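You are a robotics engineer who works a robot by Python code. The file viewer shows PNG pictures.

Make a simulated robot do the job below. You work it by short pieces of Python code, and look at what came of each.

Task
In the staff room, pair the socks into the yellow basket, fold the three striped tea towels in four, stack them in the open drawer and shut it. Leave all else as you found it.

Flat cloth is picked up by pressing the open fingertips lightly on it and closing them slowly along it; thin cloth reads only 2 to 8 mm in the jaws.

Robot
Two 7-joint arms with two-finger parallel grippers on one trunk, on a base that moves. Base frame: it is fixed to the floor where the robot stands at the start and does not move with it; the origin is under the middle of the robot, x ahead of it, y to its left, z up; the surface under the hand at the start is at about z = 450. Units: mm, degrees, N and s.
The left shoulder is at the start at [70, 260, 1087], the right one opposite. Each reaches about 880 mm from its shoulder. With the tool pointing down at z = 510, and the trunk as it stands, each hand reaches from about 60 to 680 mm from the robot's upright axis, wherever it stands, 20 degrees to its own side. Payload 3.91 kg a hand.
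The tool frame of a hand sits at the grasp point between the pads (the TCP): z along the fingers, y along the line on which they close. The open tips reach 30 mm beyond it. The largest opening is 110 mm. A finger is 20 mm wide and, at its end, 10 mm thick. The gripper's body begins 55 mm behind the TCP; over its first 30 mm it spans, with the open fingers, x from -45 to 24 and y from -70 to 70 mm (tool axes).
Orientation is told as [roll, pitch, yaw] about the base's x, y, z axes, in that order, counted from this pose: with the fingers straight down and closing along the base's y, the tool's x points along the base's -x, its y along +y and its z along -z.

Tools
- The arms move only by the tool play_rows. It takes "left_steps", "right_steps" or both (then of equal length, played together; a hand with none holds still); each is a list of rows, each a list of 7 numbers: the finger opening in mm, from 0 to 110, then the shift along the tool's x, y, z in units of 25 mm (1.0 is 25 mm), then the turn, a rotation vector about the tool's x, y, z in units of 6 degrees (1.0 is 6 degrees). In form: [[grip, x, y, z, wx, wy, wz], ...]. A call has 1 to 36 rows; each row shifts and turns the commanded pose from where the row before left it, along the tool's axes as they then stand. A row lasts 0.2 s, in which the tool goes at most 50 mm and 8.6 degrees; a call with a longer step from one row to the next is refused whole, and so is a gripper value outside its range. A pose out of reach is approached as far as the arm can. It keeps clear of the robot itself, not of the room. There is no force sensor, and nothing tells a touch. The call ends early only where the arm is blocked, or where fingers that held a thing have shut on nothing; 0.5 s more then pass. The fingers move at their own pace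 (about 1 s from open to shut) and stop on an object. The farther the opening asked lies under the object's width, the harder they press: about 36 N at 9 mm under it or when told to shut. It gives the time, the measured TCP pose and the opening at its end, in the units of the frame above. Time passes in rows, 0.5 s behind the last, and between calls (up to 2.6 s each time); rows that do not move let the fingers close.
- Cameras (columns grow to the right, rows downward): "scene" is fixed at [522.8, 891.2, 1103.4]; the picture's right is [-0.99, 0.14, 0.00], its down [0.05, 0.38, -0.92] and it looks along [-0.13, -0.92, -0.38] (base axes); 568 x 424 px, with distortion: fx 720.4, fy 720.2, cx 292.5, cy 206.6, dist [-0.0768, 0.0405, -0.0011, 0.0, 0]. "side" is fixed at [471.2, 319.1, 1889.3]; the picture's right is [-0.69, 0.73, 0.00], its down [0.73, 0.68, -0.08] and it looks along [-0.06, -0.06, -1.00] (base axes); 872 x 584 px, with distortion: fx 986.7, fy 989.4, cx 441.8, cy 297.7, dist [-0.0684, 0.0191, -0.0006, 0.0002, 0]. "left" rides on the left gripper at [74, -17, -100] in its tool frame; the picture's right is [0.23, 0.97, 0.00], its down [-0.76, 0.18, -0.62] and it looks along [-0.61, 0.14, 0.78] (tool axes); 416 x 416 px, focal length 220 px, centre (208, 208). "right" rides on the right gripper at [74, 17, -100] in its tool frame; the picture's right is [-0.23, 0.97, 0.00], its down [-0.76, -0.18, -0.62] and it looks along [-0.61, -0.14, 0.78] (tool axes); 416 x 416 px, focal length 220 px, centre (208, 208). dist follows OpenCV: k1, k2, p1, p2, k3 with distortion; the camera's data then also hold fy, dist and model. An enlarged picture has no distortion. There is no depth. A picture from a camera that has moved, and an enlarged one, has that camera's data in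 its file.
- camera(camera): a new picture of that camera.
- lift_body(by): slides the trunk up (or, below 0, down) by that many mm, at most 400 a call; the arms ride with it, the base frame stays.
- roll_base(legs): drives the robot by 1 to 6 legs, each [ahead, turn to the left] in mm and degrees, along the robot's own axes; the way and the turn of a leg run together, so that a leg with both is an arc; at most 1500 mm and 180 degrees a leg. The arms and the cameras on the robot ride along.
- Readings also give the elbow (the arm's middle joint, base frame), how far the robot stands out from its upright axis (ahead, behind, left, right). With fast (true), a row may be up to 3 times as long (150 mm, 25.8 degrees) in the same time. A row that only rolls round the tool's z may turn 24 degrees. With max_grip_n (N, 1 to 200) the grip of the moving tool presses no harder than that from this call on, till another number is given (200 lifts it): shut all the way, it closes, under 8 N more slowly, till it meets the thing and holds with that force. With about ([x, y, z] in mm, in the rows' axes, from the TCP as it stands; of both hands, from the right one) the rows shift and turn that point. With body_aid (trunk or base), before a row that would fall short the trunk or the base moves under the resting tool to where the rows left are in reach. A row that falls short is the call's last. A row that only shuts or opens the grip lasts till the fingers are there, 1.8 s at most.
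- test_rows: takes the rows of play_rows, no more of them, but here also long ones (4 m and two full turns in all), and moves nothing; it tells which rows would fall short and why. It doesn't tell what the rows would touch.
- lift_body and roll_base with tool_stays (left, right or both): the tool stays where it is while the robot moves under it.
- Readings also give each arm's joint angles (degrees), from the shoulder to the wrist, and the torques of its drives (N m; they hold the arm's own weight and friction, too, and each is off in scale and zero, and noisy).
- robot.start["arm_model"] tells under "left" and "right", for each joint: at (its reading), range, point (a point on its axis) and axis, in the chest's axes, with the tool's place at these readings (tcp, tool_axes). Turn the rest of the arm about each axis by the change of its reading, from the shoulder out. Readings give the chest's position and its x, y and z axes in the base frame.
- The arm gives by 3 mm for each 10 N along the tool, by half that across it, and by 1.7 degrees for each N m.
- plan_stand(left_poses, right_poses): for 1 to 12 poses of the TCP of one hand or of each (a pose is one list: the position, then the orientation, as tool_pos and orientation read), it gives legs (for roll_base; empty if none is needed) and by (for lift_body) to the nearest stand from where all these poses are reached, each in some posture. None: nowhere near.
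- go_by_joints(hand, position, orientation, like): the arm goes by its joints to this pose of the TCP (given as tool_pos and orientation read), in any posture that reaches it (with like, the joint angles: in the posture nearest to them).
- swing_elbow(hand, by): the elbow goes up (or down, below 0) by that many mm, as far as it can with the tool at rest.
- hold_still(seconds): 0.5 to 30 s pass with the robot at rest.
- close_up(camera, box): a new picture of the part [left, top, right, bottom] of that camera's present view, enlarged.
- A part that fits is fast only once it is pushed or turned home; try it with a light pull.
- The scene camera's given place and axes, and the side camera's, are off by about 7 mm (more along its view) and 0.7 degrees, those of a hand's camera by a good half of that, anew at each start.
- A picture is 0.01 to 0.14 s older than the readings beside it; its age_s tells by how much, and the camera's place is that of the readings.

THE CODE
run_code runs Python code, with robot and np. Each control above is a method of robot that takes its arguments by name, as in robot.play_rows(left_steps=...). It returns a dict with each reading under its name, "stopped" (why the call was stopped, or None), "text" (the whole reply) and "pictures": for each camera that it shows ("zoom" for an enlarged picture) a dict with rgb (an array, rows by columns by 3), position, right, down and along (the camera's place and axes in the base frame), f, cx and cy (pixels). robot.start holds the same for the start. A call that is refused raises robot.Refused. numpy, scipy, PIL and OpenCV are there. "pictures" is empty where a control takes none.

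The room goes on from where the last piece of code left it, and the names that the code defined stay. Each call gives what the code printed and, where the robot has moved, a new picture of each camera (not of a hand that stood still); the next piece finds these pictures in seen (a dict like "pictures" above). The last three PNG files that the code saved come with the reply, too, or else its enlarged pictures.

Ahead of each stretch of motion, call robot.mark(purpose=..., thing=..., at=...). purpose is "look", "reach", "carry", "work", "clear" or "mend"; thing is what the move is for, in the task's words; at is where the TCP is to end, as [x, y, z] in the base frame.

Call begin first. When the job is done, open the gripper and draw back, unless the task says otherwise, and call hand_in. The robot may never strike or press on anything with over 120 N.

Request:
begin()

```text
The code runs in /workdir/runs/start0.
t: 0.0
left_tool_pos: [406.2, 485.8, 918.9]
left_orientation: [0.0, 0.0, 0.0]
left_finger_gap: 109.9
left_joint angles: [-27.3, 123.1, 18.5, 117.4, -64.9, 19.8, 135.1]
left_joint torques: [13.51, 11.77, 5.89, -2.73, -0.03, 0.01, -0.03]
left_elbow: [195.0, 572.0, 1264.0]
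right_tool_pos: [455.4, 36.9, 922.0]
right_orientation: [-0.1, 0.0, 0.0]
right_finger_gap: 109.9
right_joint angles: [132.7, -12.6, -129.6, 100.0, -34.5, 33.5, -155.6]
right_joint torques: [17.39, 6.89, 4.11, -3.48, -0.08, 0.02, -0.12]
right_elbow: [351.0, -155.0, 1319.0]
trunk travel left (down, up): [-597.0, 343.0]
robot x, y, heading: [2.5, -0.5, 0.1]
stands out: [510.0, 280.0, 660.0, 330.0]
chest position: [0.2, 0.3, 1086.7]
chest axes: [[1.0, 0.0, -0.0001], [0.0, 1.0, -0.0003], [0.0001, 0.0003, 1.0]]
at 0 s; pictures: scene, right, left, side
```

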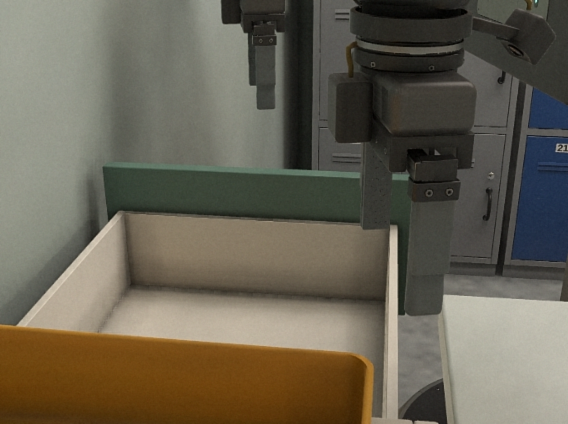

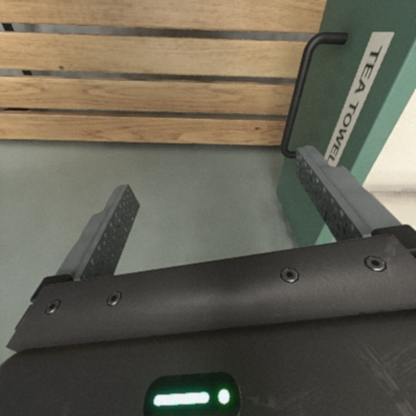

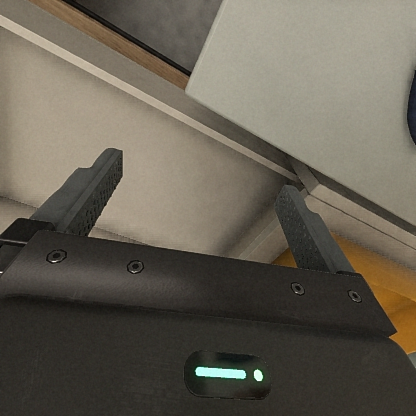

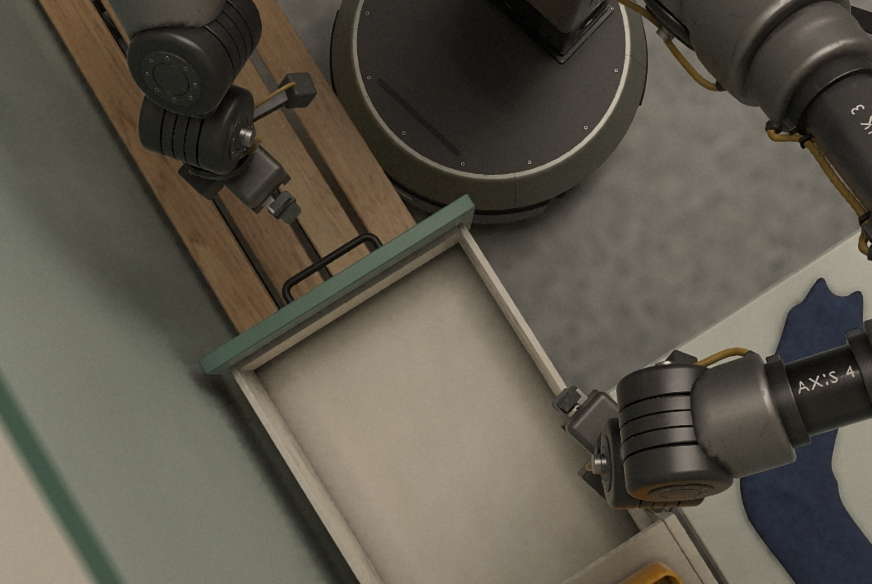

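```python
import pprint
s=robot.start
for k,v in s.items():
    if k!='pictures': print(k, ':', v if k!='text' else '')
for k,p in s['pictures'].items():
    print(k,{a:(b if a!='rgb' else b.shape) for a,b in p.items()})
print([m for m in dir(robot) if not m.startswith('_')])
```

```text
stopped : None
text : 
t : 0.0
left_tool_pos : [406.2, 485.8, 918.9]
left_orientation : [0.0, 0.0, 0.0]
left_finger_gap : 109.9
left_joint angles : [-27.3, 123.1, 18.5, 117.4, -64.9, 19.8, 135.1]
left_joint torques : [13.51, 11.77, 5.89, -2.73, -0.03, 0.01, -0.03]
left_elbow : [195.0, 572.0, 1264.0]
right_tool_pos : [455.4, 36.9, 922.0]
right_orientation : [-0.1, 0.0, 0.0]
right_finger_gap : 109.9
right_joint angles : [132.7, -12.6, -129.6, 100.0, -34.5, 33.5, -155.6]
right_joint torques : [17.39, 6.89, 4.11, -3.48, -0.08, 0.02, -0.12]
right_elbow : [351.0, -155.0, 1319.0]
trunk travel left (down, up) : [-597.0, 343.0]
robot x, y, heading : [2.5, -0.5, 0.1]
stands out : [510.0, 280.0, 660.0, 330.0]
chest position : [0.2, 0.3, 1086.7]
chest axes : [[1.0, 0.0, -0.0001], [0.0, 1.0, -0.0003], [0.0001, 0.0003, 1.0]]
arm_model : {'left': {'at': [-27.3, 123.12, 18.54, 117.43, -64.86, 19.83, 135.14], 'range': [[-66.0, 170.0], [-23.0, 147.0], [-147.0, 147.0], [2.0, 144.0], [-84.0, 84.0], [-115.0, 115.0], [-172.0, 172.0]], 'point': [[69.8, 187.5, 0.1], [69.8, 259.9, 0.2], [98.3, 354.9, 55.3], [194.6, 571.4, 177.8], [387.1, 466.6, 95.6], [405.8, 485.2, 22.7], [405.8, 485.2, -32.3]], 'axis': [[0.0, -1.0, -0.0003], [0.8886, 0.0001, -0.4586], [-0.2505, -0.8374, -0.4857], [-0.0816, 0.5182, -0.8513], [-0.6668, -0.6632, -0.3398], [-0.7052, 0.709, 0.0001], [-0.0003, -0.0005, 1.0]], 'slides': [False, False, False, False, False, False, False], 'tcp': [405.9, 485.3, -167.3], 'tool_axes': [[-1.0, 0.0002, -0.0003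], [0.0002, 1.0, 0.0005], [0.0003, 0.0005, -1.0]]}, 'right': {'at': [132.73, -12.56, -129.61, 99.97, -34.49, 33.52, -155.61], 'range': [[-66.0, 170.0], [-23.0, 147.0], [-147.0, 147.0], [2.0, 144.0], [-84.0, 84.0], [-115.0, 115.0], [-172.0, 172.0]], 'point': [[69.8, -188.1, 0.0], [69.8, -260.4, 0.0], [151.2, -235.8, 75.2], [350.7, -154.9, 232.6], [416.3, 19.0, 90.2], [455.2, 36.6, 25.5], [455.2, 36.6, -29.5]], 'axis': [[0.0, -1.0, -0.0003], [0.6786, 0.0002, -0.7345], [0.7169, 0.2173, 0.6624], [-0.6247, 0.6221, 0.472], [0.7597, 0.3442, 0.5518], [-0.4125, 0.911, -0.0004], [-0.0004, -0.0006, -1.0]], 'slides': [False, False, False, False, False, False, False], 'tcp': [455.1, 36.5, -164.5], 'tool_axes': [[-1.0, 0.0006, 0.0004], [0.0006, 1.0, -0.0006], [-0.0004, -0.0006, -1.0]]}}
scene {'position': array([ 522.8,  891.2, 1103.4]), 'right': array([-0.9903,  0.1392,  0.    ]), 'down': array([ 0.0533,  0.3788, -0.924 ]), 'along': array([-0.1286, -0.915 , -0.3825]), 'f': 720.4, 'cx': 292.5, 'cy': 206.6, 'fy': 720.2, 'dist': array([-0.0768,  0.0405, -0.0011,  0.    ,  0.    ]), 'model': 'radial', 'age_s': 0.038, 'rgb': (424, 568, 3)}
right {'position': array([ 382.1,   53.9, 1021.6]), 'right': array([ 0.2285,  0.9735, -0.0016]), 'down': array([ 0.7613, -0.1777,  0.6236]), 'along': array([ 0.6068, -0.1437, -0.7818]), 'f': 220.0, 'cx': 208.0, 'cy': 208.0, 'age_s': 0.041, 'rgb': (416, 416, 3)}
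left {'position': array([ 332.8,  467.6, 1019. ]), 'right': array([-2.264e-01,  9.740e-01, -7.000e-04]), 'down': array([0.7612, 0.1774, 0.6238]), 'along': array([ 0.6077,  0.1407, -0.7816]), 'f': 220.0, 'cx': 208.0, 'cy': 208.0, 'age_s': 0.05, 'rgb': (416, 416, 3)}
side {'position': array([ 471.2,  319.1, 1889.3]), 'right': array([-0.6853,  0.7282,  0.    ]), 'down': array([ 0.7257,  0.683 , -0.0829]), 'along': array([-0.0603, -0.0568, -0.9966]), 'f': 986.7, 'cx': 441.8, 'cy': 297.7, 'fy': 989.4, 'dist': array([-0.0684,  0.0191, -0.0006,  0.0002,  0.    ]), 'model': 'radial', 'age_s': 0.02, 'rgb': (584, 872, 3)}
['Refused', 'start']
at 0 s; pictures: none, as the robot has not moved
```

```python
import cv2, numpy as np
from PIL import Image, ImageDraw
from scipy.spatial.transform import Rotation as Rot
np.set_printoptions(precision=1,suppress=True,linewidth=150)
def ray(p,u,v):
    f=p['f']; fy=p.get('fy',f)
    if 'dist' in p and p['dist'] is not None:
        K=np.array([[f,0,p['cx']],[0,fy,p['cy']],[0,0,1]])
        x,y=cv2.undistortPoints(np.array([[[u,v]]],float),K,np.array(p['dist'],float))[0,0]
    else:
        x=(u-p['cx'])/f; y=(v-p['cy'])/fy
    d=np.array(p['along'])+x*np.array(p['right'])+y*np.array(p['down'])
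    return np.array(p['position'],float), d/np.linalg.norm(d)
def onz(p,u,v,z):
    o,d=ray(p,u,v); return o+d*(z-o[2])/d[2]
def tri(*obs):
    A=np.zeros((3,3)); b=np.zeros(3); R=[]
    for p,u,v in obs:
        o,d=ray(p,u,v); M=np.eye(3)-np.outer(d,d); A+=M; b+=M@o; R.append((o,M))
    X=np.linalg.solve(A,b)
    return X,[round(float(np.linalg.norm(M@(X-o))),1) for o,M in R]
def proj(p,X):
    X=np.atleast_2d(np.array(X,float))-np.array(p['position'])
    z=X@np.array(p['along']); x=X@np.array(p['right'])/z; y=X@np.array(p['down'])/z
    if 'dist' in p and p['dist'] is not None:
        k1,k2,p1,p2,k3=p['dist']; r2=x*x+y*y; c=1+k1*r2+k2*r2*r2+k3*r2**3
        x,y=x*c+2*p1*x*y+p2*(r2+2*x*x), y*c+p1*(r2+2*y*y)+2*p2*x*y
    return np.stack([p['cx']+p['f']*x,p['cy']+p.get('fy',p['f'])*y],1), z
def save(p,name,scale=1):
    a=p['rgb'] if isinstance(p,dict) else p
    im=Image.fromarray(np.asarray(a).astype(np.uint8))
    if scale!=1: im=im.resize((int(im.width*scale),int(im.height*scale)),Image.BICUBIC)
    im.save(name)
P0=robot.start['pictures']
sc,sd,L0,R0=P0['scene'],P0['side'],P0['left'],P0['right']
print('front corner far', tri((sc,104,167),(sd,202,365)))
print('inner corner far', tri((sc,122,212),(sd,233,371)))
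print('inner corner near', tri((sc,395,226),(sd,463,227)))
print('bottom far', tri((sc,131,287),(sd,256,372)))
print('table corner', tri((sc,443,296),(L0,186,91)))
z=robot.close_up(camera='side',box=[560,200,872,584]); save(z['pictures']['zoom'],'a.png')
z=robot.close_up(camera='left',box=[208,0,416,416]); save(z['pictures']['zoom'],'b.png')
z=robot.close_up(camera='scene',box=[284,0,568,424]); save(z['pictures']['zoom'],'c.png')
print(z['text'])
```

```text
front corner far (array([629.8, 122.5, 841.9]), [5.1, 5.1])
inner corner far (array([615.2, 143.7, 796.1]), [7.7, 7.7])
inner corner near (array([325.5, 221.1, 794.9]), [5.7, 5.7])
bottom far (array([611.3, 150.2, 705.3]), [6.1, 6.1])
table corner (array([360.9, 462.9, 852.1]), [6.3, 6.3])
0.98 times; it has an f, cx and cy of its own
at 0 s; pictures: a.png, b.png, c.png
```

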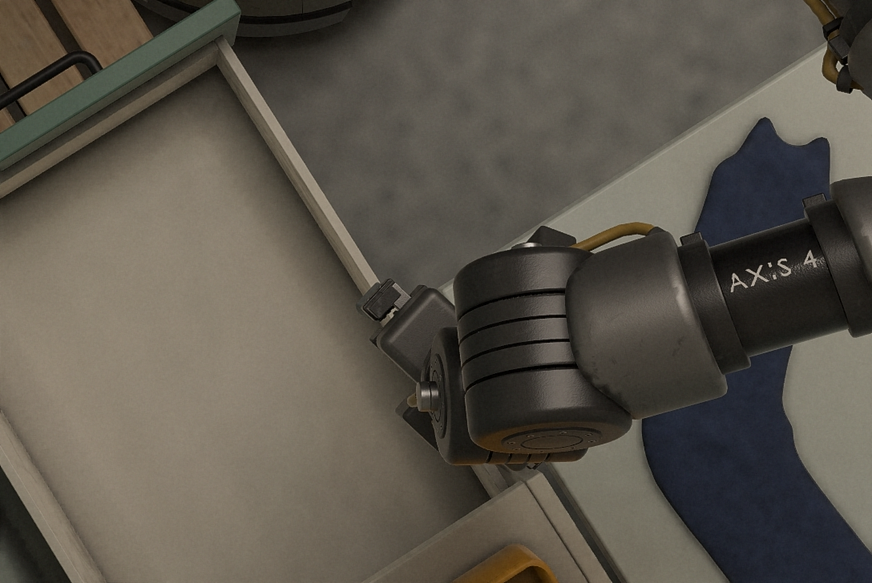

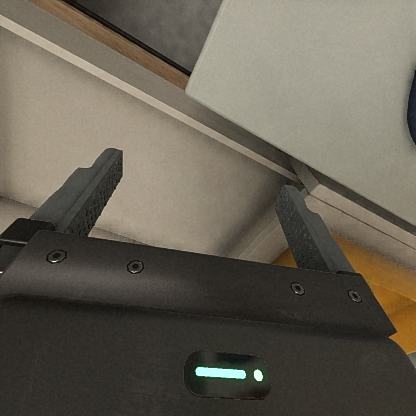

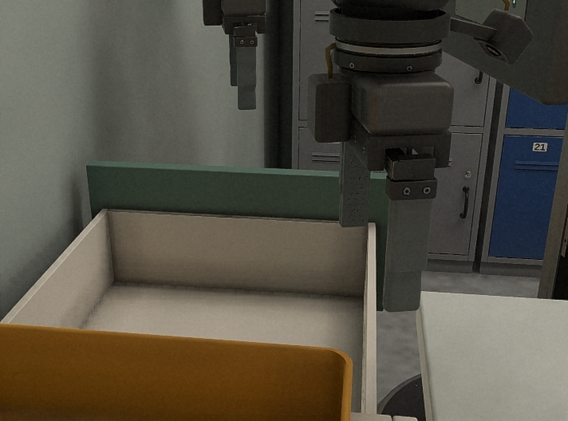

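```python
robot.mark(purpose="look",thing="table with socks and tea towels",at=[406,486,1219])
r=robot.lift_body(by=300)
print(r['text'])
```

```text
t: 4.2
left_tool_pos: [406.3, 486.1, 1218.1]
left_orientation: [0.0, 0.0, 0.0]
left_finger_gap: 109.9
left_joint angles: [-27.2, 123.2, 18.3, 117.4, -64.6, 19.9, 135.1]
left_joint torques: [14.18, 12.38, 5.6, -2.98, -0.1, 0.06, -0.1]
left_elbow: [195.0, 571.0, 1564.0]
right_tool_pos: [455.7, 36.8, 1221.1]
right_orientation: [-0.1, 0.1, 0.0]
right_finger_gap: 109.9
right_joint angles: [132.6, -12.5, -129.6, 100.0, -34.6, 33.5, -155.7]
right_joint torques: [18.09, 6.5, 5.2, -3.43, -0.1, 0.04, -0.09]
right_elbow: [351.0, -155.0, 1618.0]
trunk travel left (down, up): [-897.0, 43.0]
robot x, y, heading: [2.5, -0.5, 0.1]
stands out: [510.0, 280.0, 660.0, 330.0]
chest position: [0.5, 0.4, 1386.2]
chest axes: [[1.0, 0.0, -0.0003], [0.0, 1.0, -0.0003], [0.0003, 0.0003, 1.0]]
at 4 s; pictures: scene, right, left, side
```

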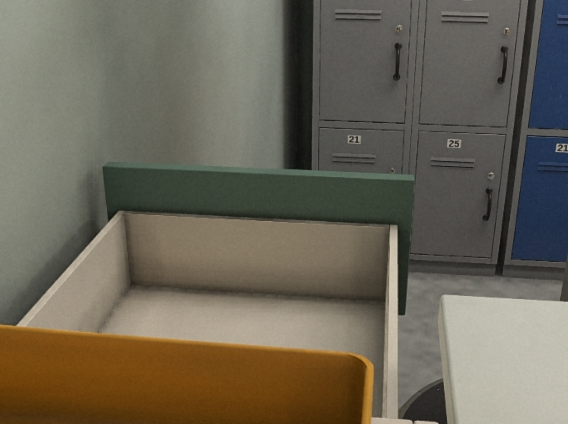

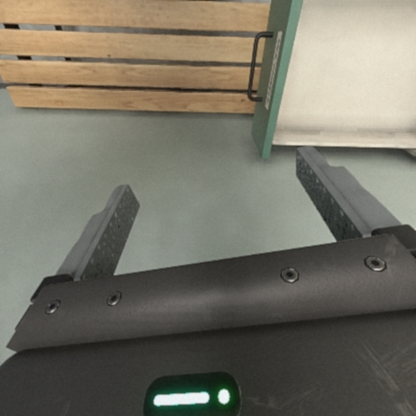

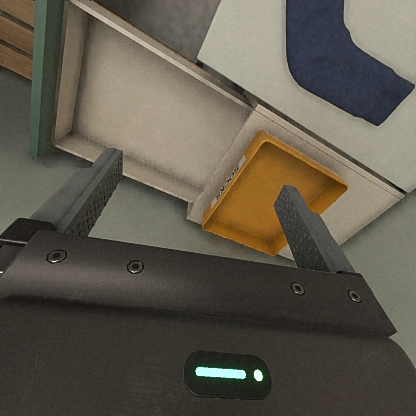

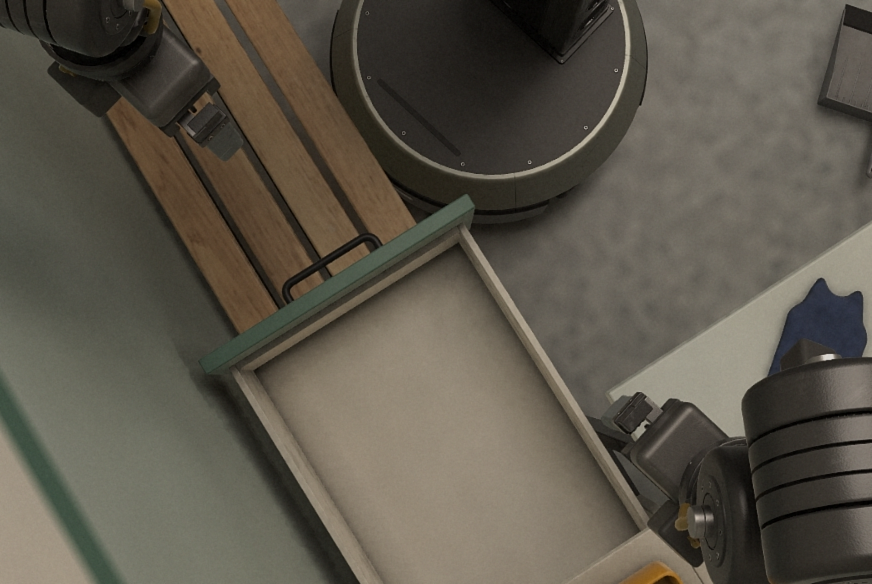

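```python
S1=dict(seen)
print(onz(seen['side'],820,103,0), onz(seen['side'],847,5,0), onz(seen['side'],868,172,0))
print(tri((seen['side'],607,396),(seen['scene'],443,296),(seen['left'],197,58)))
print(onz(seen['side'],607,396,850),onz(seen['side'],871,225,850))
robot.mark(purpose="look",thing="table with socks and tea towels",at=[-364,518,1219])
r=robot.roll_base(legs=[[0,75]])
print(r['text'])
```

```text
[-435.9  492.     0. ] [-626.3  400.5    0. ] [-397.9  652.6    0. ]
(array([363.5, 458.8, 849.4]), [1.9, 10.0, 8.5])
[364.6 457.2 850. ] [ 34.6 542.9 850. ]
t: 8.0
left_tool_pos: [-365.7, 516.8, 1219.0]
left_orientation: [0.0, 0.0, 75.3]
left_finger_gap: 109.9
left_joint angles: [-27.2, 123.3, 18.3, 117.4, -64.6, 20.0, 135.2]
left_joint torques: [13.37, 12.14, 5.82, -2.74, -0.05, -0.03, -0.06]
left_elbow: [-503.0, 334.0, 1565.0]
right_tool_pos: [80.6, 450.2, 1221.8]
right_orientation: [-0.1, 0.1, 75.2]
right_finger_gap: 109.9
right_joint angles: [132.7, -12.5, -129.5, 99.9, -34.7, 33.6, -155.7]
right_joint torques: [17.76, 6.59, 4.58, -3.24, 0.0, -0.07, -0.12]
right_elbow: [239.0, 300.0, 1619.0]
trunk travel left (down, up): [-896.0, 44.0]
robot x, y, heading: [1.5, 1.1, 75.3]
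stands out: [510.0, 280.0, 660.0, 330.0]
chest position: [0.5, 0.4, 1386.1]
chest axes: [[0.2544, 0.9671, -0.0004], [-0.9671, 0.2544, 0.0003], [0.0004, 0.0003, 1.0]]
at 8 s; pictures: scene, right, left, side
```

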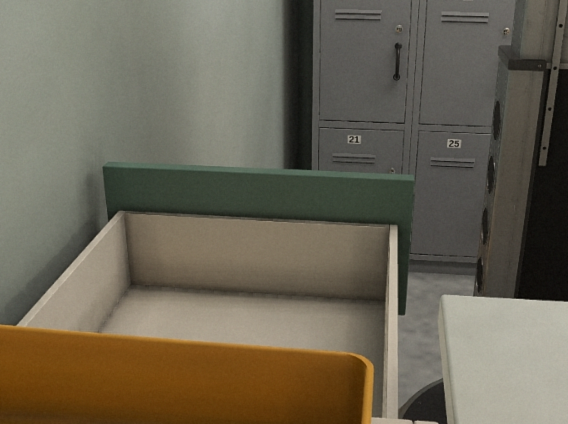

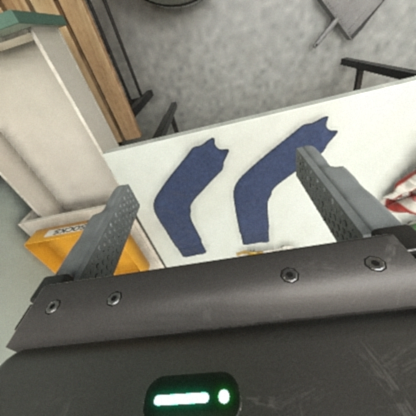

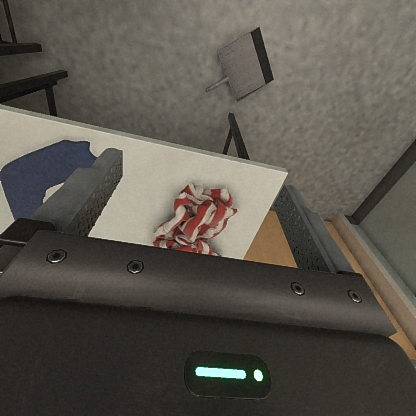

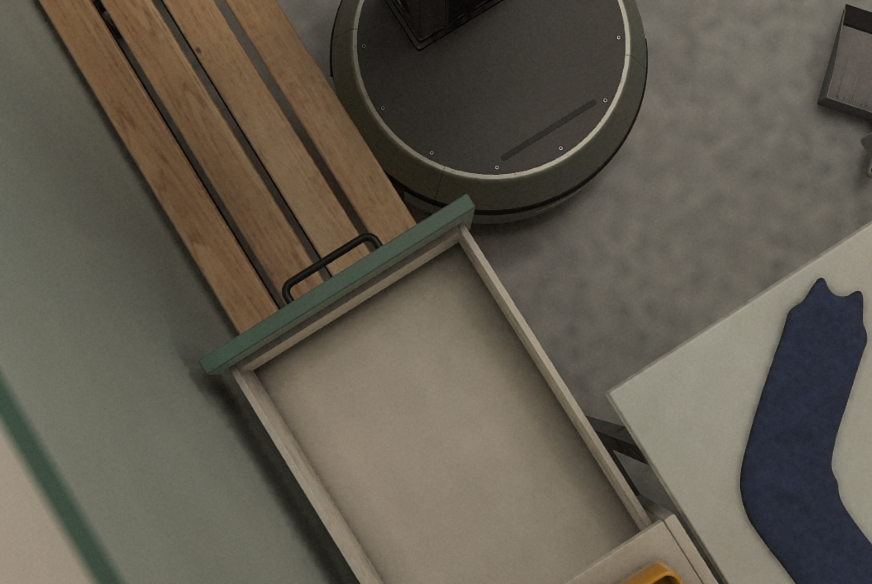

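```python
TH=75.4
RW=Rot.from_euler('z',TH,degrees=True).as_matrix()   # room -> base
def W(p): return RW.T@np.array(p,float)
def B(p): return RW@np.array(p,float)
RT0=np.diag([-1.,1,-1])
def Rb(o): return Rot.from_euler('xyz',o,degrees=True).as_matrix()@RT0
def wcam(p):
    q=dict(p)
    for k in ('position','right','down','along'): q[k]=W(p[k])
    return q
def ortho(p,z=850,u=(450,1350),v=(-650,1000),s=1.0,mask=None,grid=100):
    # top view: picture up = +U, picture left = +V
    q=wcam(p)
    us=np.arange(u[1],u[0],-1/s); vs=np.arange(v[1],v[0],-1/s)
    UU,VV=np.meshgrid(us,vs,indexing='ij')
    X=np.stack([UU.ravel(),VV.ravel(),np.full(UU.size,z)],1)
    uv,d=proj(q,X); uv[d<=1]=-10
    mx=uv[:,0].reshape(UU.shape).astype(np.float32); my=uv[:,1].reshape(UU.shape).astype(np.float32)
    im=cv2.remap(np.ascontiguousarray(p['rgb']).astype(np.uint8),mx,my,cv2.INTER_CUBIC)
    if grid: im=drawgrid(im,u,v,s,grid)
    return im
def drawgrid(im,u,v,s,grid):
    im=im.copy(); o=im.copy()
    for U in range(int(np.ceil(u[0]/grid)*grid),int(u[1])+1,grid):
        y=int(round((u[1]-U)*s)); cv2.line(o,(0,y),(im.shape[1],y),(0,255,255),1)
    for V in range(int(np.ceil(v[0]/grid)*grid),int(v[1])+1,grid):
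        x=int(round((v[1]-V)*s)); cv2.line(o,(x,0),(x,im.shape[0]),(0,255,255),1)
    im=cv2.addWeighted(im,0.75,o,0.25,0)
    for U in range(int(np.ceil(u[0]/grid)*grid),int(u[1])+1,grid):
        y=int(round((u[1]-U)*s)); cv2.putText(im,str(U),(2,y-2),cv2.FONT_HERSHEY_SIMPLEX,0.4,(255,255,0),1)
    for V in range(int(np.ceil(v[0]/grid)*grid),int(v[1])+1,grid):
        x=int(round((v[1]-V)*s)); cv2.putText(im,str(V),(x+2,12),cv2.FONT_HERSHEY_SIMPLEX,0.4,(255,255,0),1)
    return im
S2=dict(seen)
save(ortho(seen['left'],s=0.7),'a.png'); save(ortho(seen['right'],s=0.7),'b.png'); save(ortho(seen['side'],u=(100,900),v=(-700,400),s=0.8),'c.png')
print(W(r['left_tool_pos']),W(r['right_tool_pos']))
```

```text
[ 407.9  484.2 1219. ] [ 456.    35.5 1221.8]
at 8 s; pictures: a.png, b.png, c.png
```

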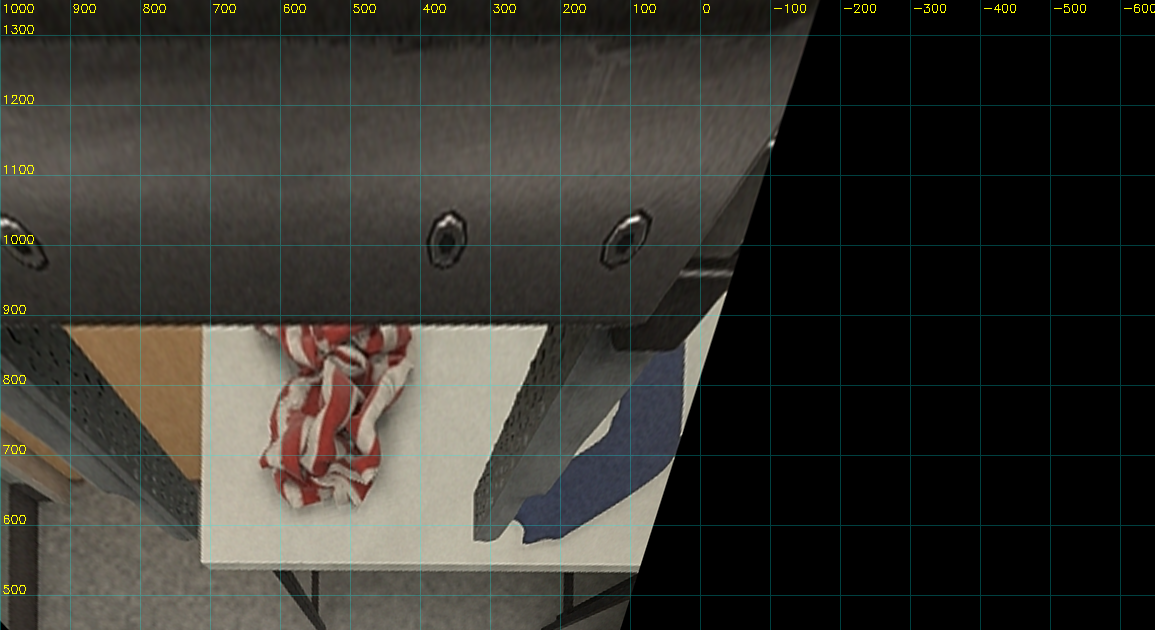

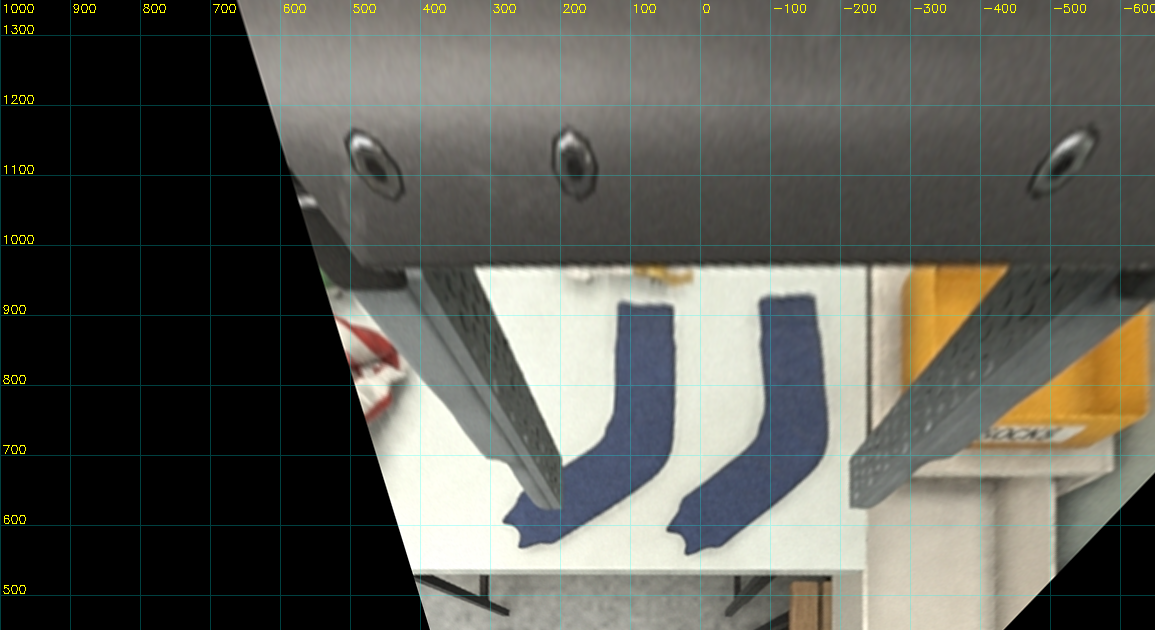

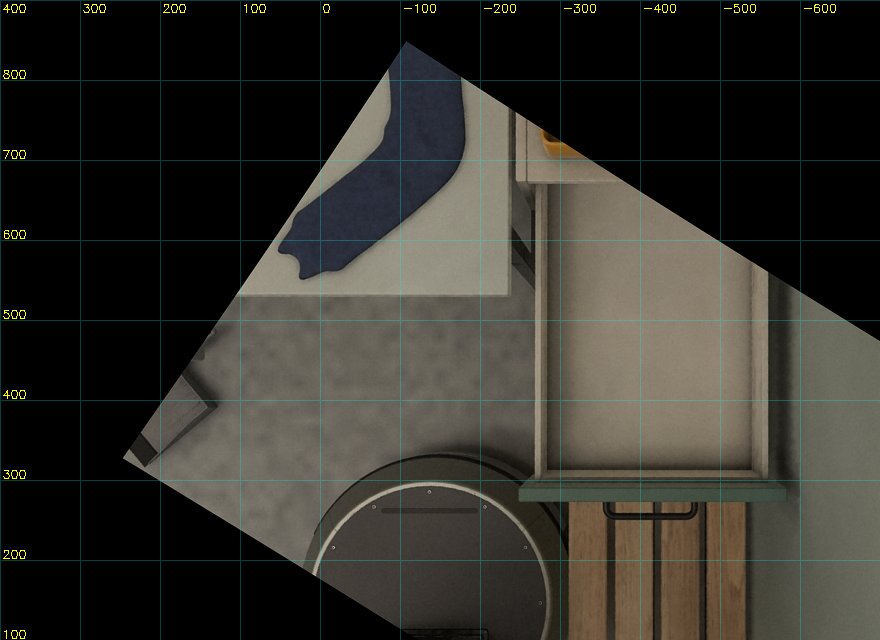

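```python
save(ortho(S2['right'],z=0,u=(100,1100),v=(-700,1000),s=0.6),'a.png'); save(ortho(S2['left'],z=0,u=(100,1100),v=(-400,1300),s=0.6),'b.png')
AM=robot.start['arm_model']
def fk(hand,q):
    m=AM[hand]; T=np.eye(4); pts=[]; axs=[]
    for i in range(7):
        a=np.array(m['axis'][i]); a=a/np.linalg.norm(a); p=np.array(m['point'][i])
        pts.append(T[:3,:3]@p+T[:3,3]); axs.append(T[:3,:3]@a)
        R=Rot.from_rotvec(a*np.radians(q[i]-m['at'][i])).as_matrix()
        E=np.eye(4); E[:3,:3]=R; E[:3,3]=p-R@p; T=T@E
    return T[:3,:3]@np.array(m['tcp'])+T[:3,3], T[:3,:3]@np.array(m['tool_axes']).T, np.array(pts), np.array(axs)
print(fk('left',r['left_joint angles'])[0], fk('right',r['right_joint angles'])[0])
for h in ('left','right'):
    pts=np.array(AM[h]['point']); print(np.linalg.norm(pts[3]-pts[1]),np.linalg.norm(pts[5]-pts[3]),np.linalg.norm(pts[5]-pts[4]),np.linalg.norm(pts[6]-pts[5]))
```

```text
[ 406.  485. -167.] [ 455.3   36.4 -164. ]
379.66965904586056 275.84758472750855 77.52457674828027 55.0
379.65486958552236 300.8037732476107 77.51812691235514 55.0
at 8 s; pictures: a.png, b.png
```

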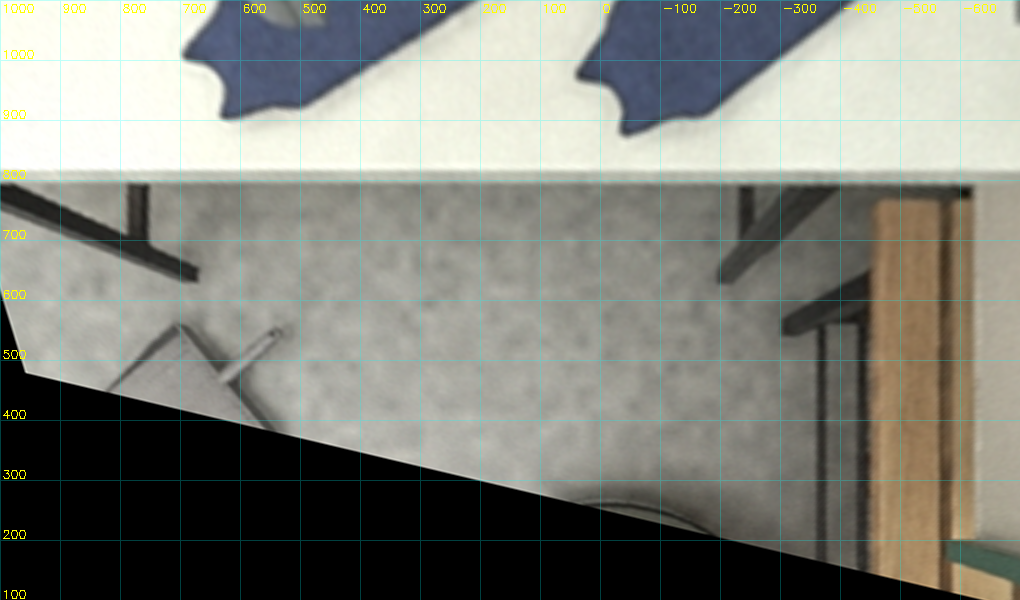

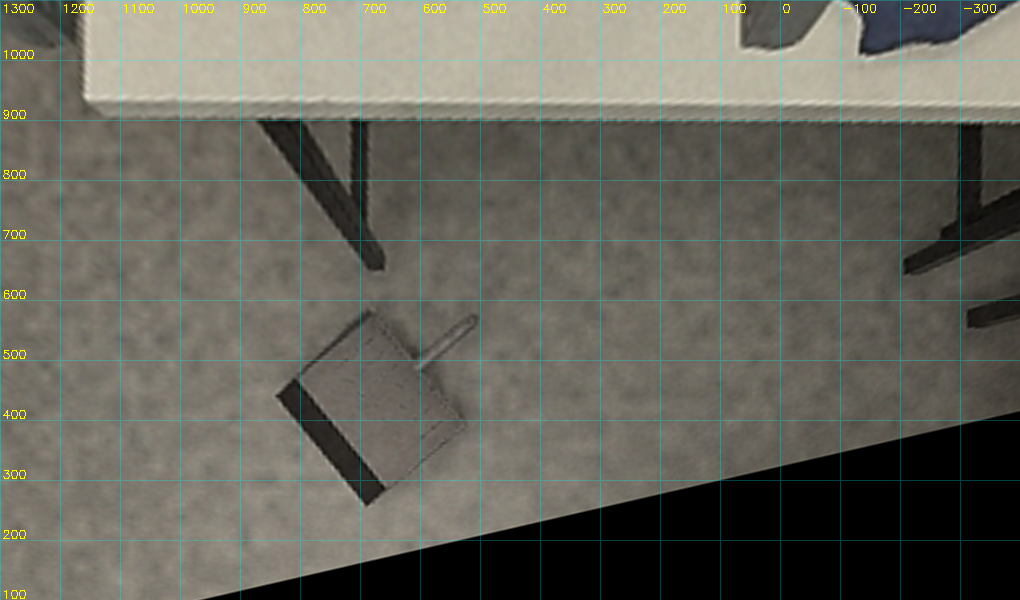

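```python
robot.mark(purpose="reach",thing="socks on the table",at=B([836,176,1221]).tolist())
a=np.degrees(np.arctan2(140,380))
r=robot.roll_base(legs=[[0,float(a)],[405,0],[0,float(-a)]])
print(r['text'])
```

```text
t: 13.4
left_tool_pos: [-405.0, 922.6, 1218.8]
left_orientation: [0.0, 0.0, 75.3]
left_finger_gap: 109.9
left_joint angles: [-27.1, 123.3, 18.3, 117.4, -64.6, 20.0, 135.1]
left_joint torques: [13.06, 11.97, 6.05, -2.66, -0.05, 0.03, 0.0]
left_elbow: [-542.0, 739.0, 1565.0]
right_tool_pos: [41.4, 856.6, 1222.0]
right_orientation: [-0.1, 0.1, 75.2]
right_finger_gap: 109.9
right_joint angles: [132.7, -12.5, -129.5, 99.8, -34.7, 33.7, -155.8]
right_joint torques: [17.32, 6.98, 5.04, -3.94, -0.07, -0.06, -0.14]
right_elbow: [200.0, 706.0, 1619.0]
trunk travel left (down, up): [-896.0, 44.0]
robot x, y, heading: [-41.3, 405.3, 75.3]
stands out: [510.0, 280.0, 660.0, 330.0]
chest position: [-38.8, 406.4, 1386.1]
chest axes: [[0.2545, 0.9671, -0.0005], [-0.9671, 0.2545, -0.0001], [0.0, 0.0005, 1.0]]
at 13 s; pictures: scene, right, left, side
```

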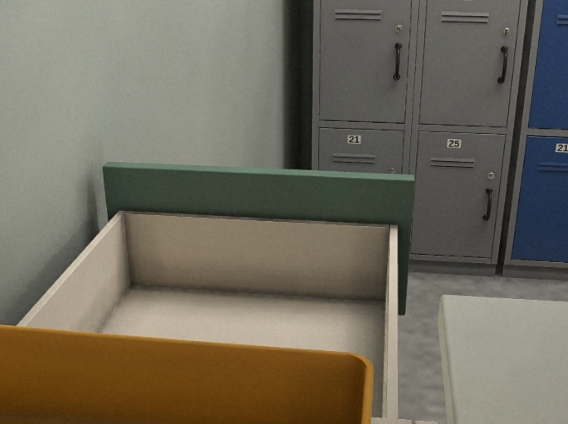

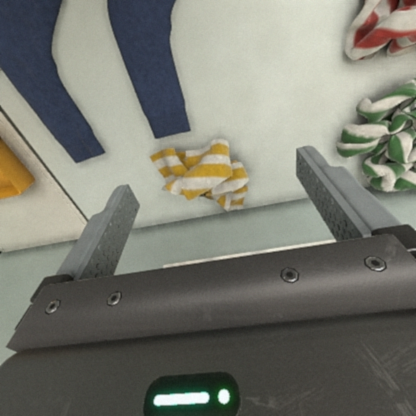

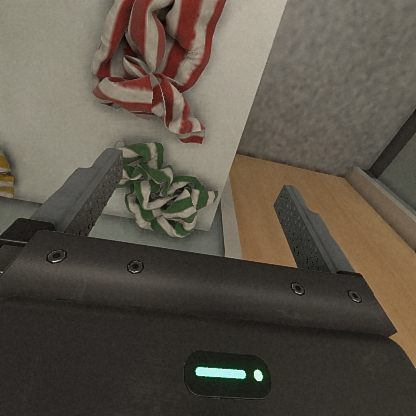

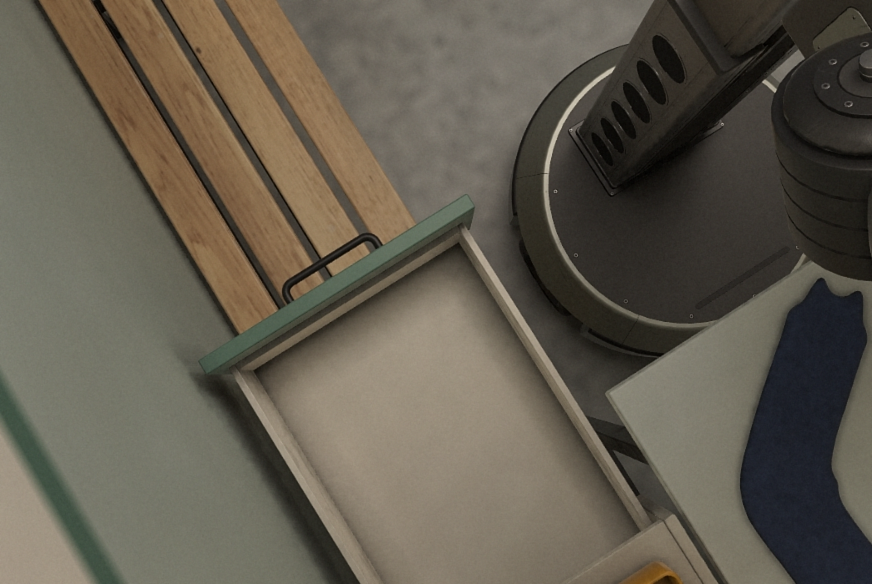

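```python
S3=dict(seen)
def zoom(cam,box):
    return robot.close_up(camera=cam,box=[int(b) for b in box])['pictures']['zoom']
zy=zoom('right',[130,100,270,240]); zr=zoom('left',[80,0,240,160]); zg=zoom('left',[105,130,225,250])
print(zy['rgb'].shape)
save(np.hstack([zy['rgb'],zr['rgb'],zg['rgb']]),'a.png',1.2)
save(ortho(seen['right'],u=(500,1300),v=(-500,800),s=0.9),'b.png'); save(ortho(seen['left'],u=(500,1300),v=(0,1100),s=0.9),'c.png')
```

```text
(416, 416, 3)
at 13 s; pictures: a.png, b.png, c.png
```

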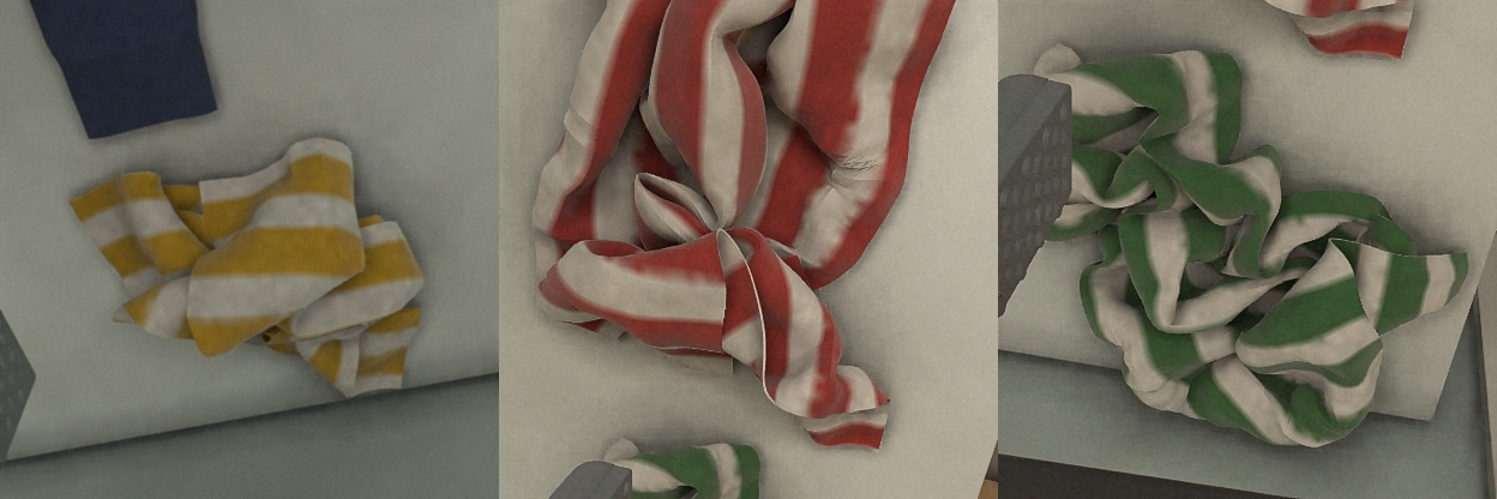

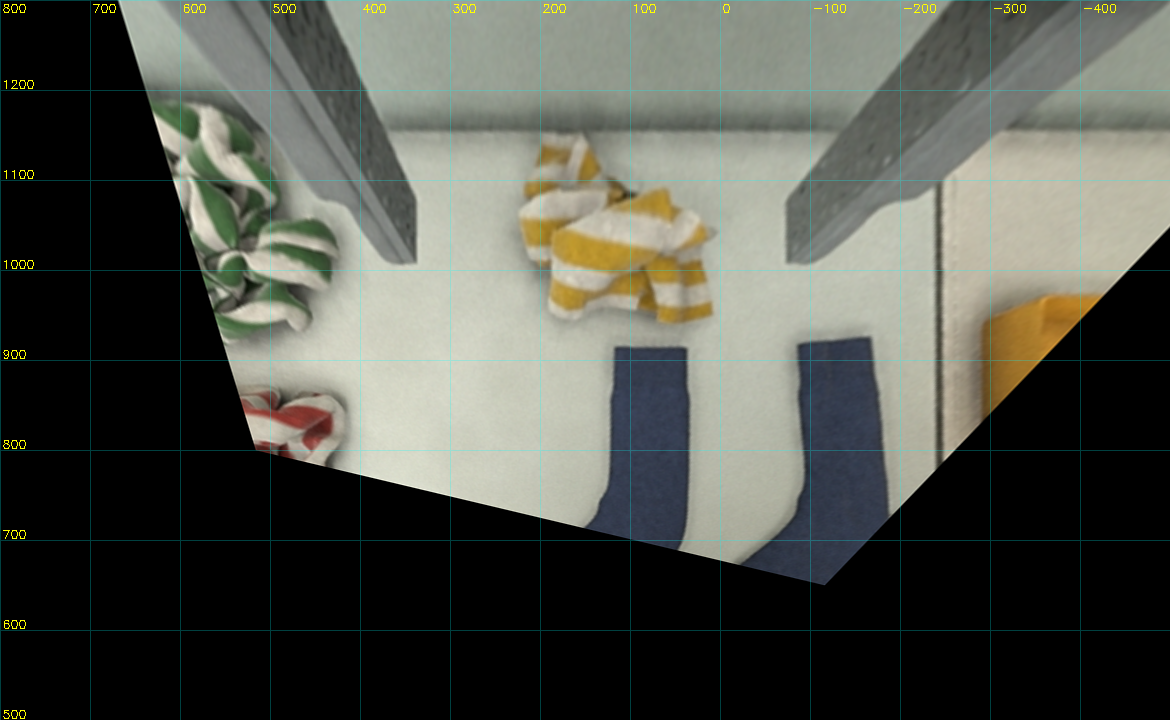

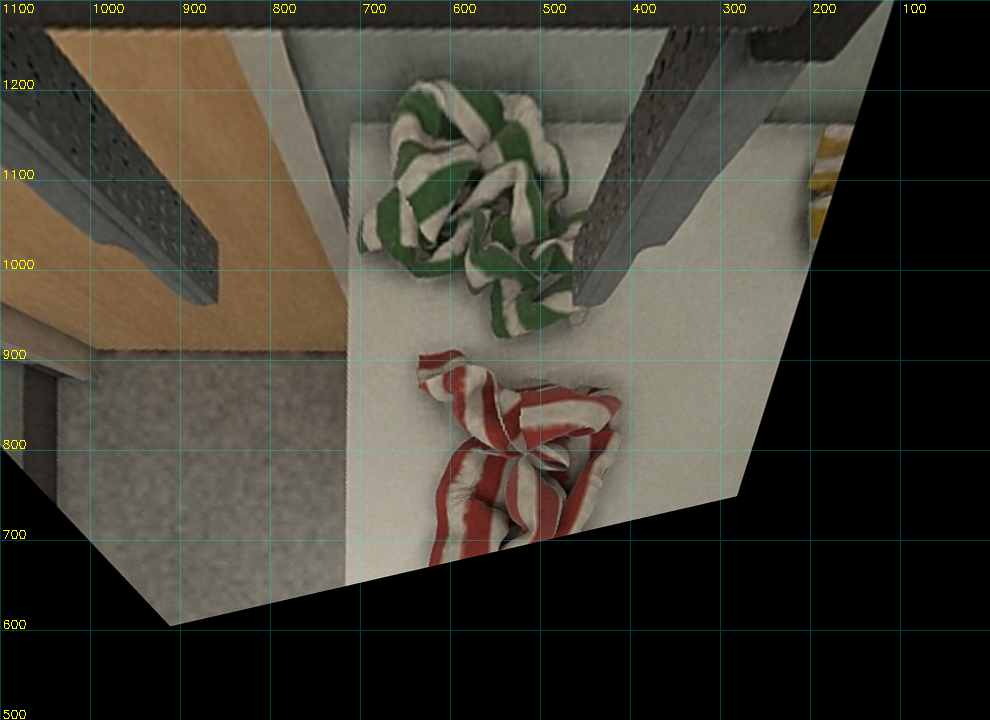

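```python
import time
from scipy.interpolate import PchipInterpolator
from scipy.spatial.transform import Slerp
def Rw(yaw=0,pitch=0,roll=0): return Rot.from_euler('xyz',[roll,pitch,yaw],degrees=True).as_matrix()@RT0
def eul(R): return Rot.from_matrix(R@RT0).as_euler('xyz',degrees=True)[::-1]
HANDS=('left','right')
ST={}; CMD={}; GR={'left':110,'right':110}
def meas(h,r=None):
    r=r or ST['r']; return W(r[h+'_tool_pos']), RW.T@Rb(r[h+'_orientation'])
def sync(r,hs=HANDS):
    ST['r']=r
    for h in hs: CMD[h]=meas(h,r)
sync(r)
def status(r=None):
    r=r or ST['r']
    for h in HANDS:
        p,R=meas(h,r); print(h,'pos',p,'ypr',eul(R),'gap',r[h+'_finger_gap'],'err',p-CMD[h][0],'q',r[h+'_joint angles'])
    print('t',r['t'],'stopped',r['stopped'])
def torows(h,poses,start=None):
    p,R=start or CMD[h]; rows=[]
    for (p2,R2,g) in poses:
        d=R.T@(np.array(p2)-p)/25; w=np.degrees(Rot.from_matrix(R.T@R2).as_rotvec())/6
        rows.append([float(g)]+[float(x) for x in d]+[float(x) for x in w]); p,R=np.array(p2,float),R2
    return rows
def path(wps,v=45,w=8,ease=True,start=None,n=None):
    """wps: {hand:[(p,R,g),...]} same count per hand; smooth path through them. None keeps the last value."""
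    hs=list(wps); K=len(wps[hs[0]]); P={};RR={};G={}
    for h in hs:
        p,R=(start[h][:2] if start else CMD[h]); g=(start[h][2] if start else GR[h])
        P[h]=[np.array(p,float)];RR[h]=[R];G[h]=[g]
        for x in wps[h]:
            x=list(x)+[None]*(3-len(x))
            P[h].append(P[h][-1] if x[0] is None else np.array(x[0],float)); RR[h].append(RR[h][-1] if x[1] is None else x[1]); G[h].append(G[h][-1] if x[2] is None else x[2])
    vs=v if hasattr(v,'__len__') else [v]*K
    c=[max(1e-3,max(max(np.linalg.norm(P[h][i+1]-P[h][i])/vs[i],np.degrees(Rot.from_matrix(RR[h][i].T@RR[h][i+1]).magnitude())/w) for h in hs)) for i in range(K)]
    s=np.concatenate([[0],np.cumsum(c)])
    N=n or max(1,int(np.ceil(s[-1]+(1 if ease else 0))))
    vm=max(49,max(vs)*1.08); wm=max(8.5,w*1.06)
    while True:
        wts=np.ones(N)
        if ease and N>=3: wts[0]=wts[-1]=0.5
        t=np.cumsum(wts)/wts.sum()*s[-1]; t[-1]=s[-1]
        out={}; ok=True
        for h in hs:
            pp=(PchipInterpolator(s,np.array(P[h]))(t) if K>1 else P[h][0]+np.outer(t/s[-1],P[h][1]-P[h][0])); rr=Slerp(s,Rot.from_matrix(np.array(RR[h])))(np.clip(t,0,s[-1])).as_matrix()
            gg=[G[h][min(K,max(1,int(np.searchsorted(s,x-1e-9))))] for x in t]
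            out[h]=list(zip(pp,rr,gg))
            rows=np.array(torows(h,out[h],(P[h][0],RR[h][0])))
            if np.linalg.norm(rows[:,1:4],axis=1).max()*25>vm or np.linalg.norm(rows[:,4:7],axis=1).max()*6>wm: ok=False
        if ok: return out
        N+=1
def last(tr): return {h:tr[h][-1] for h in tr}
def cat(*trs): return {h:sum([list(t[h]) for t in trs],[]) for h in trs[0]}
def test(tr):
    kw={}
    for h in tr:
        x=tr[h]; 
        if len(x)>36:
            idx=np.unique(np.round(np.linspace(0,len(x)-1,36)).astype(int)); x=[x[i] for i in idx]
        kw[h+'_steps']=torows(h,x)
    t=robot.test_rows(**kw); print('TEST n=%d:'%len(tr[h]),t['text']); return t
def play(tr,quiet=False,**kw):
    n=len(next(iter(tr.values())))
    k=int(np.ceil(n/36)); b=np.round(np.linspace(0,n,k+1)).astype(int)
    for i,j in zip(b[:-1],b[1:]):
        a={h+'_steps':torows(h,tr[h][i:j]) for h in tr}
        r=robot.play_rows(**a,**kw); ST['r']=r
        for h in tr: CMD[h]=(np.array(tr[h][j-1][0],float),tr[h][j-1][1]); GR[h]=tr[h][j-1][2]
        if r['stopped']:
            print('STOPPED',r['stopped']); print(r['text']); status(); sync(r,list(tr)); raise RuntimeError('stopped')
    if not quiet: status()
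    return r
def mark(purpose,thing,p): robot.mark(purpose=purpose,thing=thing,at=[round(float(x),1) for x in B(p)])
# basket rim corners
l1=S1['left']
for z in (900,930,950):
    print(z,[W(onz(l1,u,v,z)) for u,v in ((260,131),(349,186),(273,256),(201,227))], W(onz(S1['scene'],368,358,z)))
print(W(tri((l1,261,131),(S1['side'],668,565),(S1['scene'],369,359))[0]))
save(l1,'a.png',2.5); save(S2['right'],'b.png',2.5)
```

```text
900 [array([ 691.8, -288. ,  900. ]), array([ 942.7, -296.1,  900. ]), array([ 944.4, -570.6,  900. ]), array([ 704.5, -564.3,  900. ])] [ 695.  -278.6  900. ]
930 [array([ 680.7, -282. ,  930. ]), array([ 913.6, -289.5,  930. ]), array([ 915.1, -544.3,  930. ]), array([ 692.5, -538.5,  930. ])] [ 739.2 -279.   930. ]
950 [array([ 673.3, -278. ,  950. ]), array([ 894.1, -285.1,  950. ]), array([ 895.6, -526.8,  950. ]), array([ 684.5, -521.3,  950. ])] [ 768.6 -279.2  950. ]
[ 697.4 -282.8  901.6]
at 13 s; pictures: a.png, b.png
```

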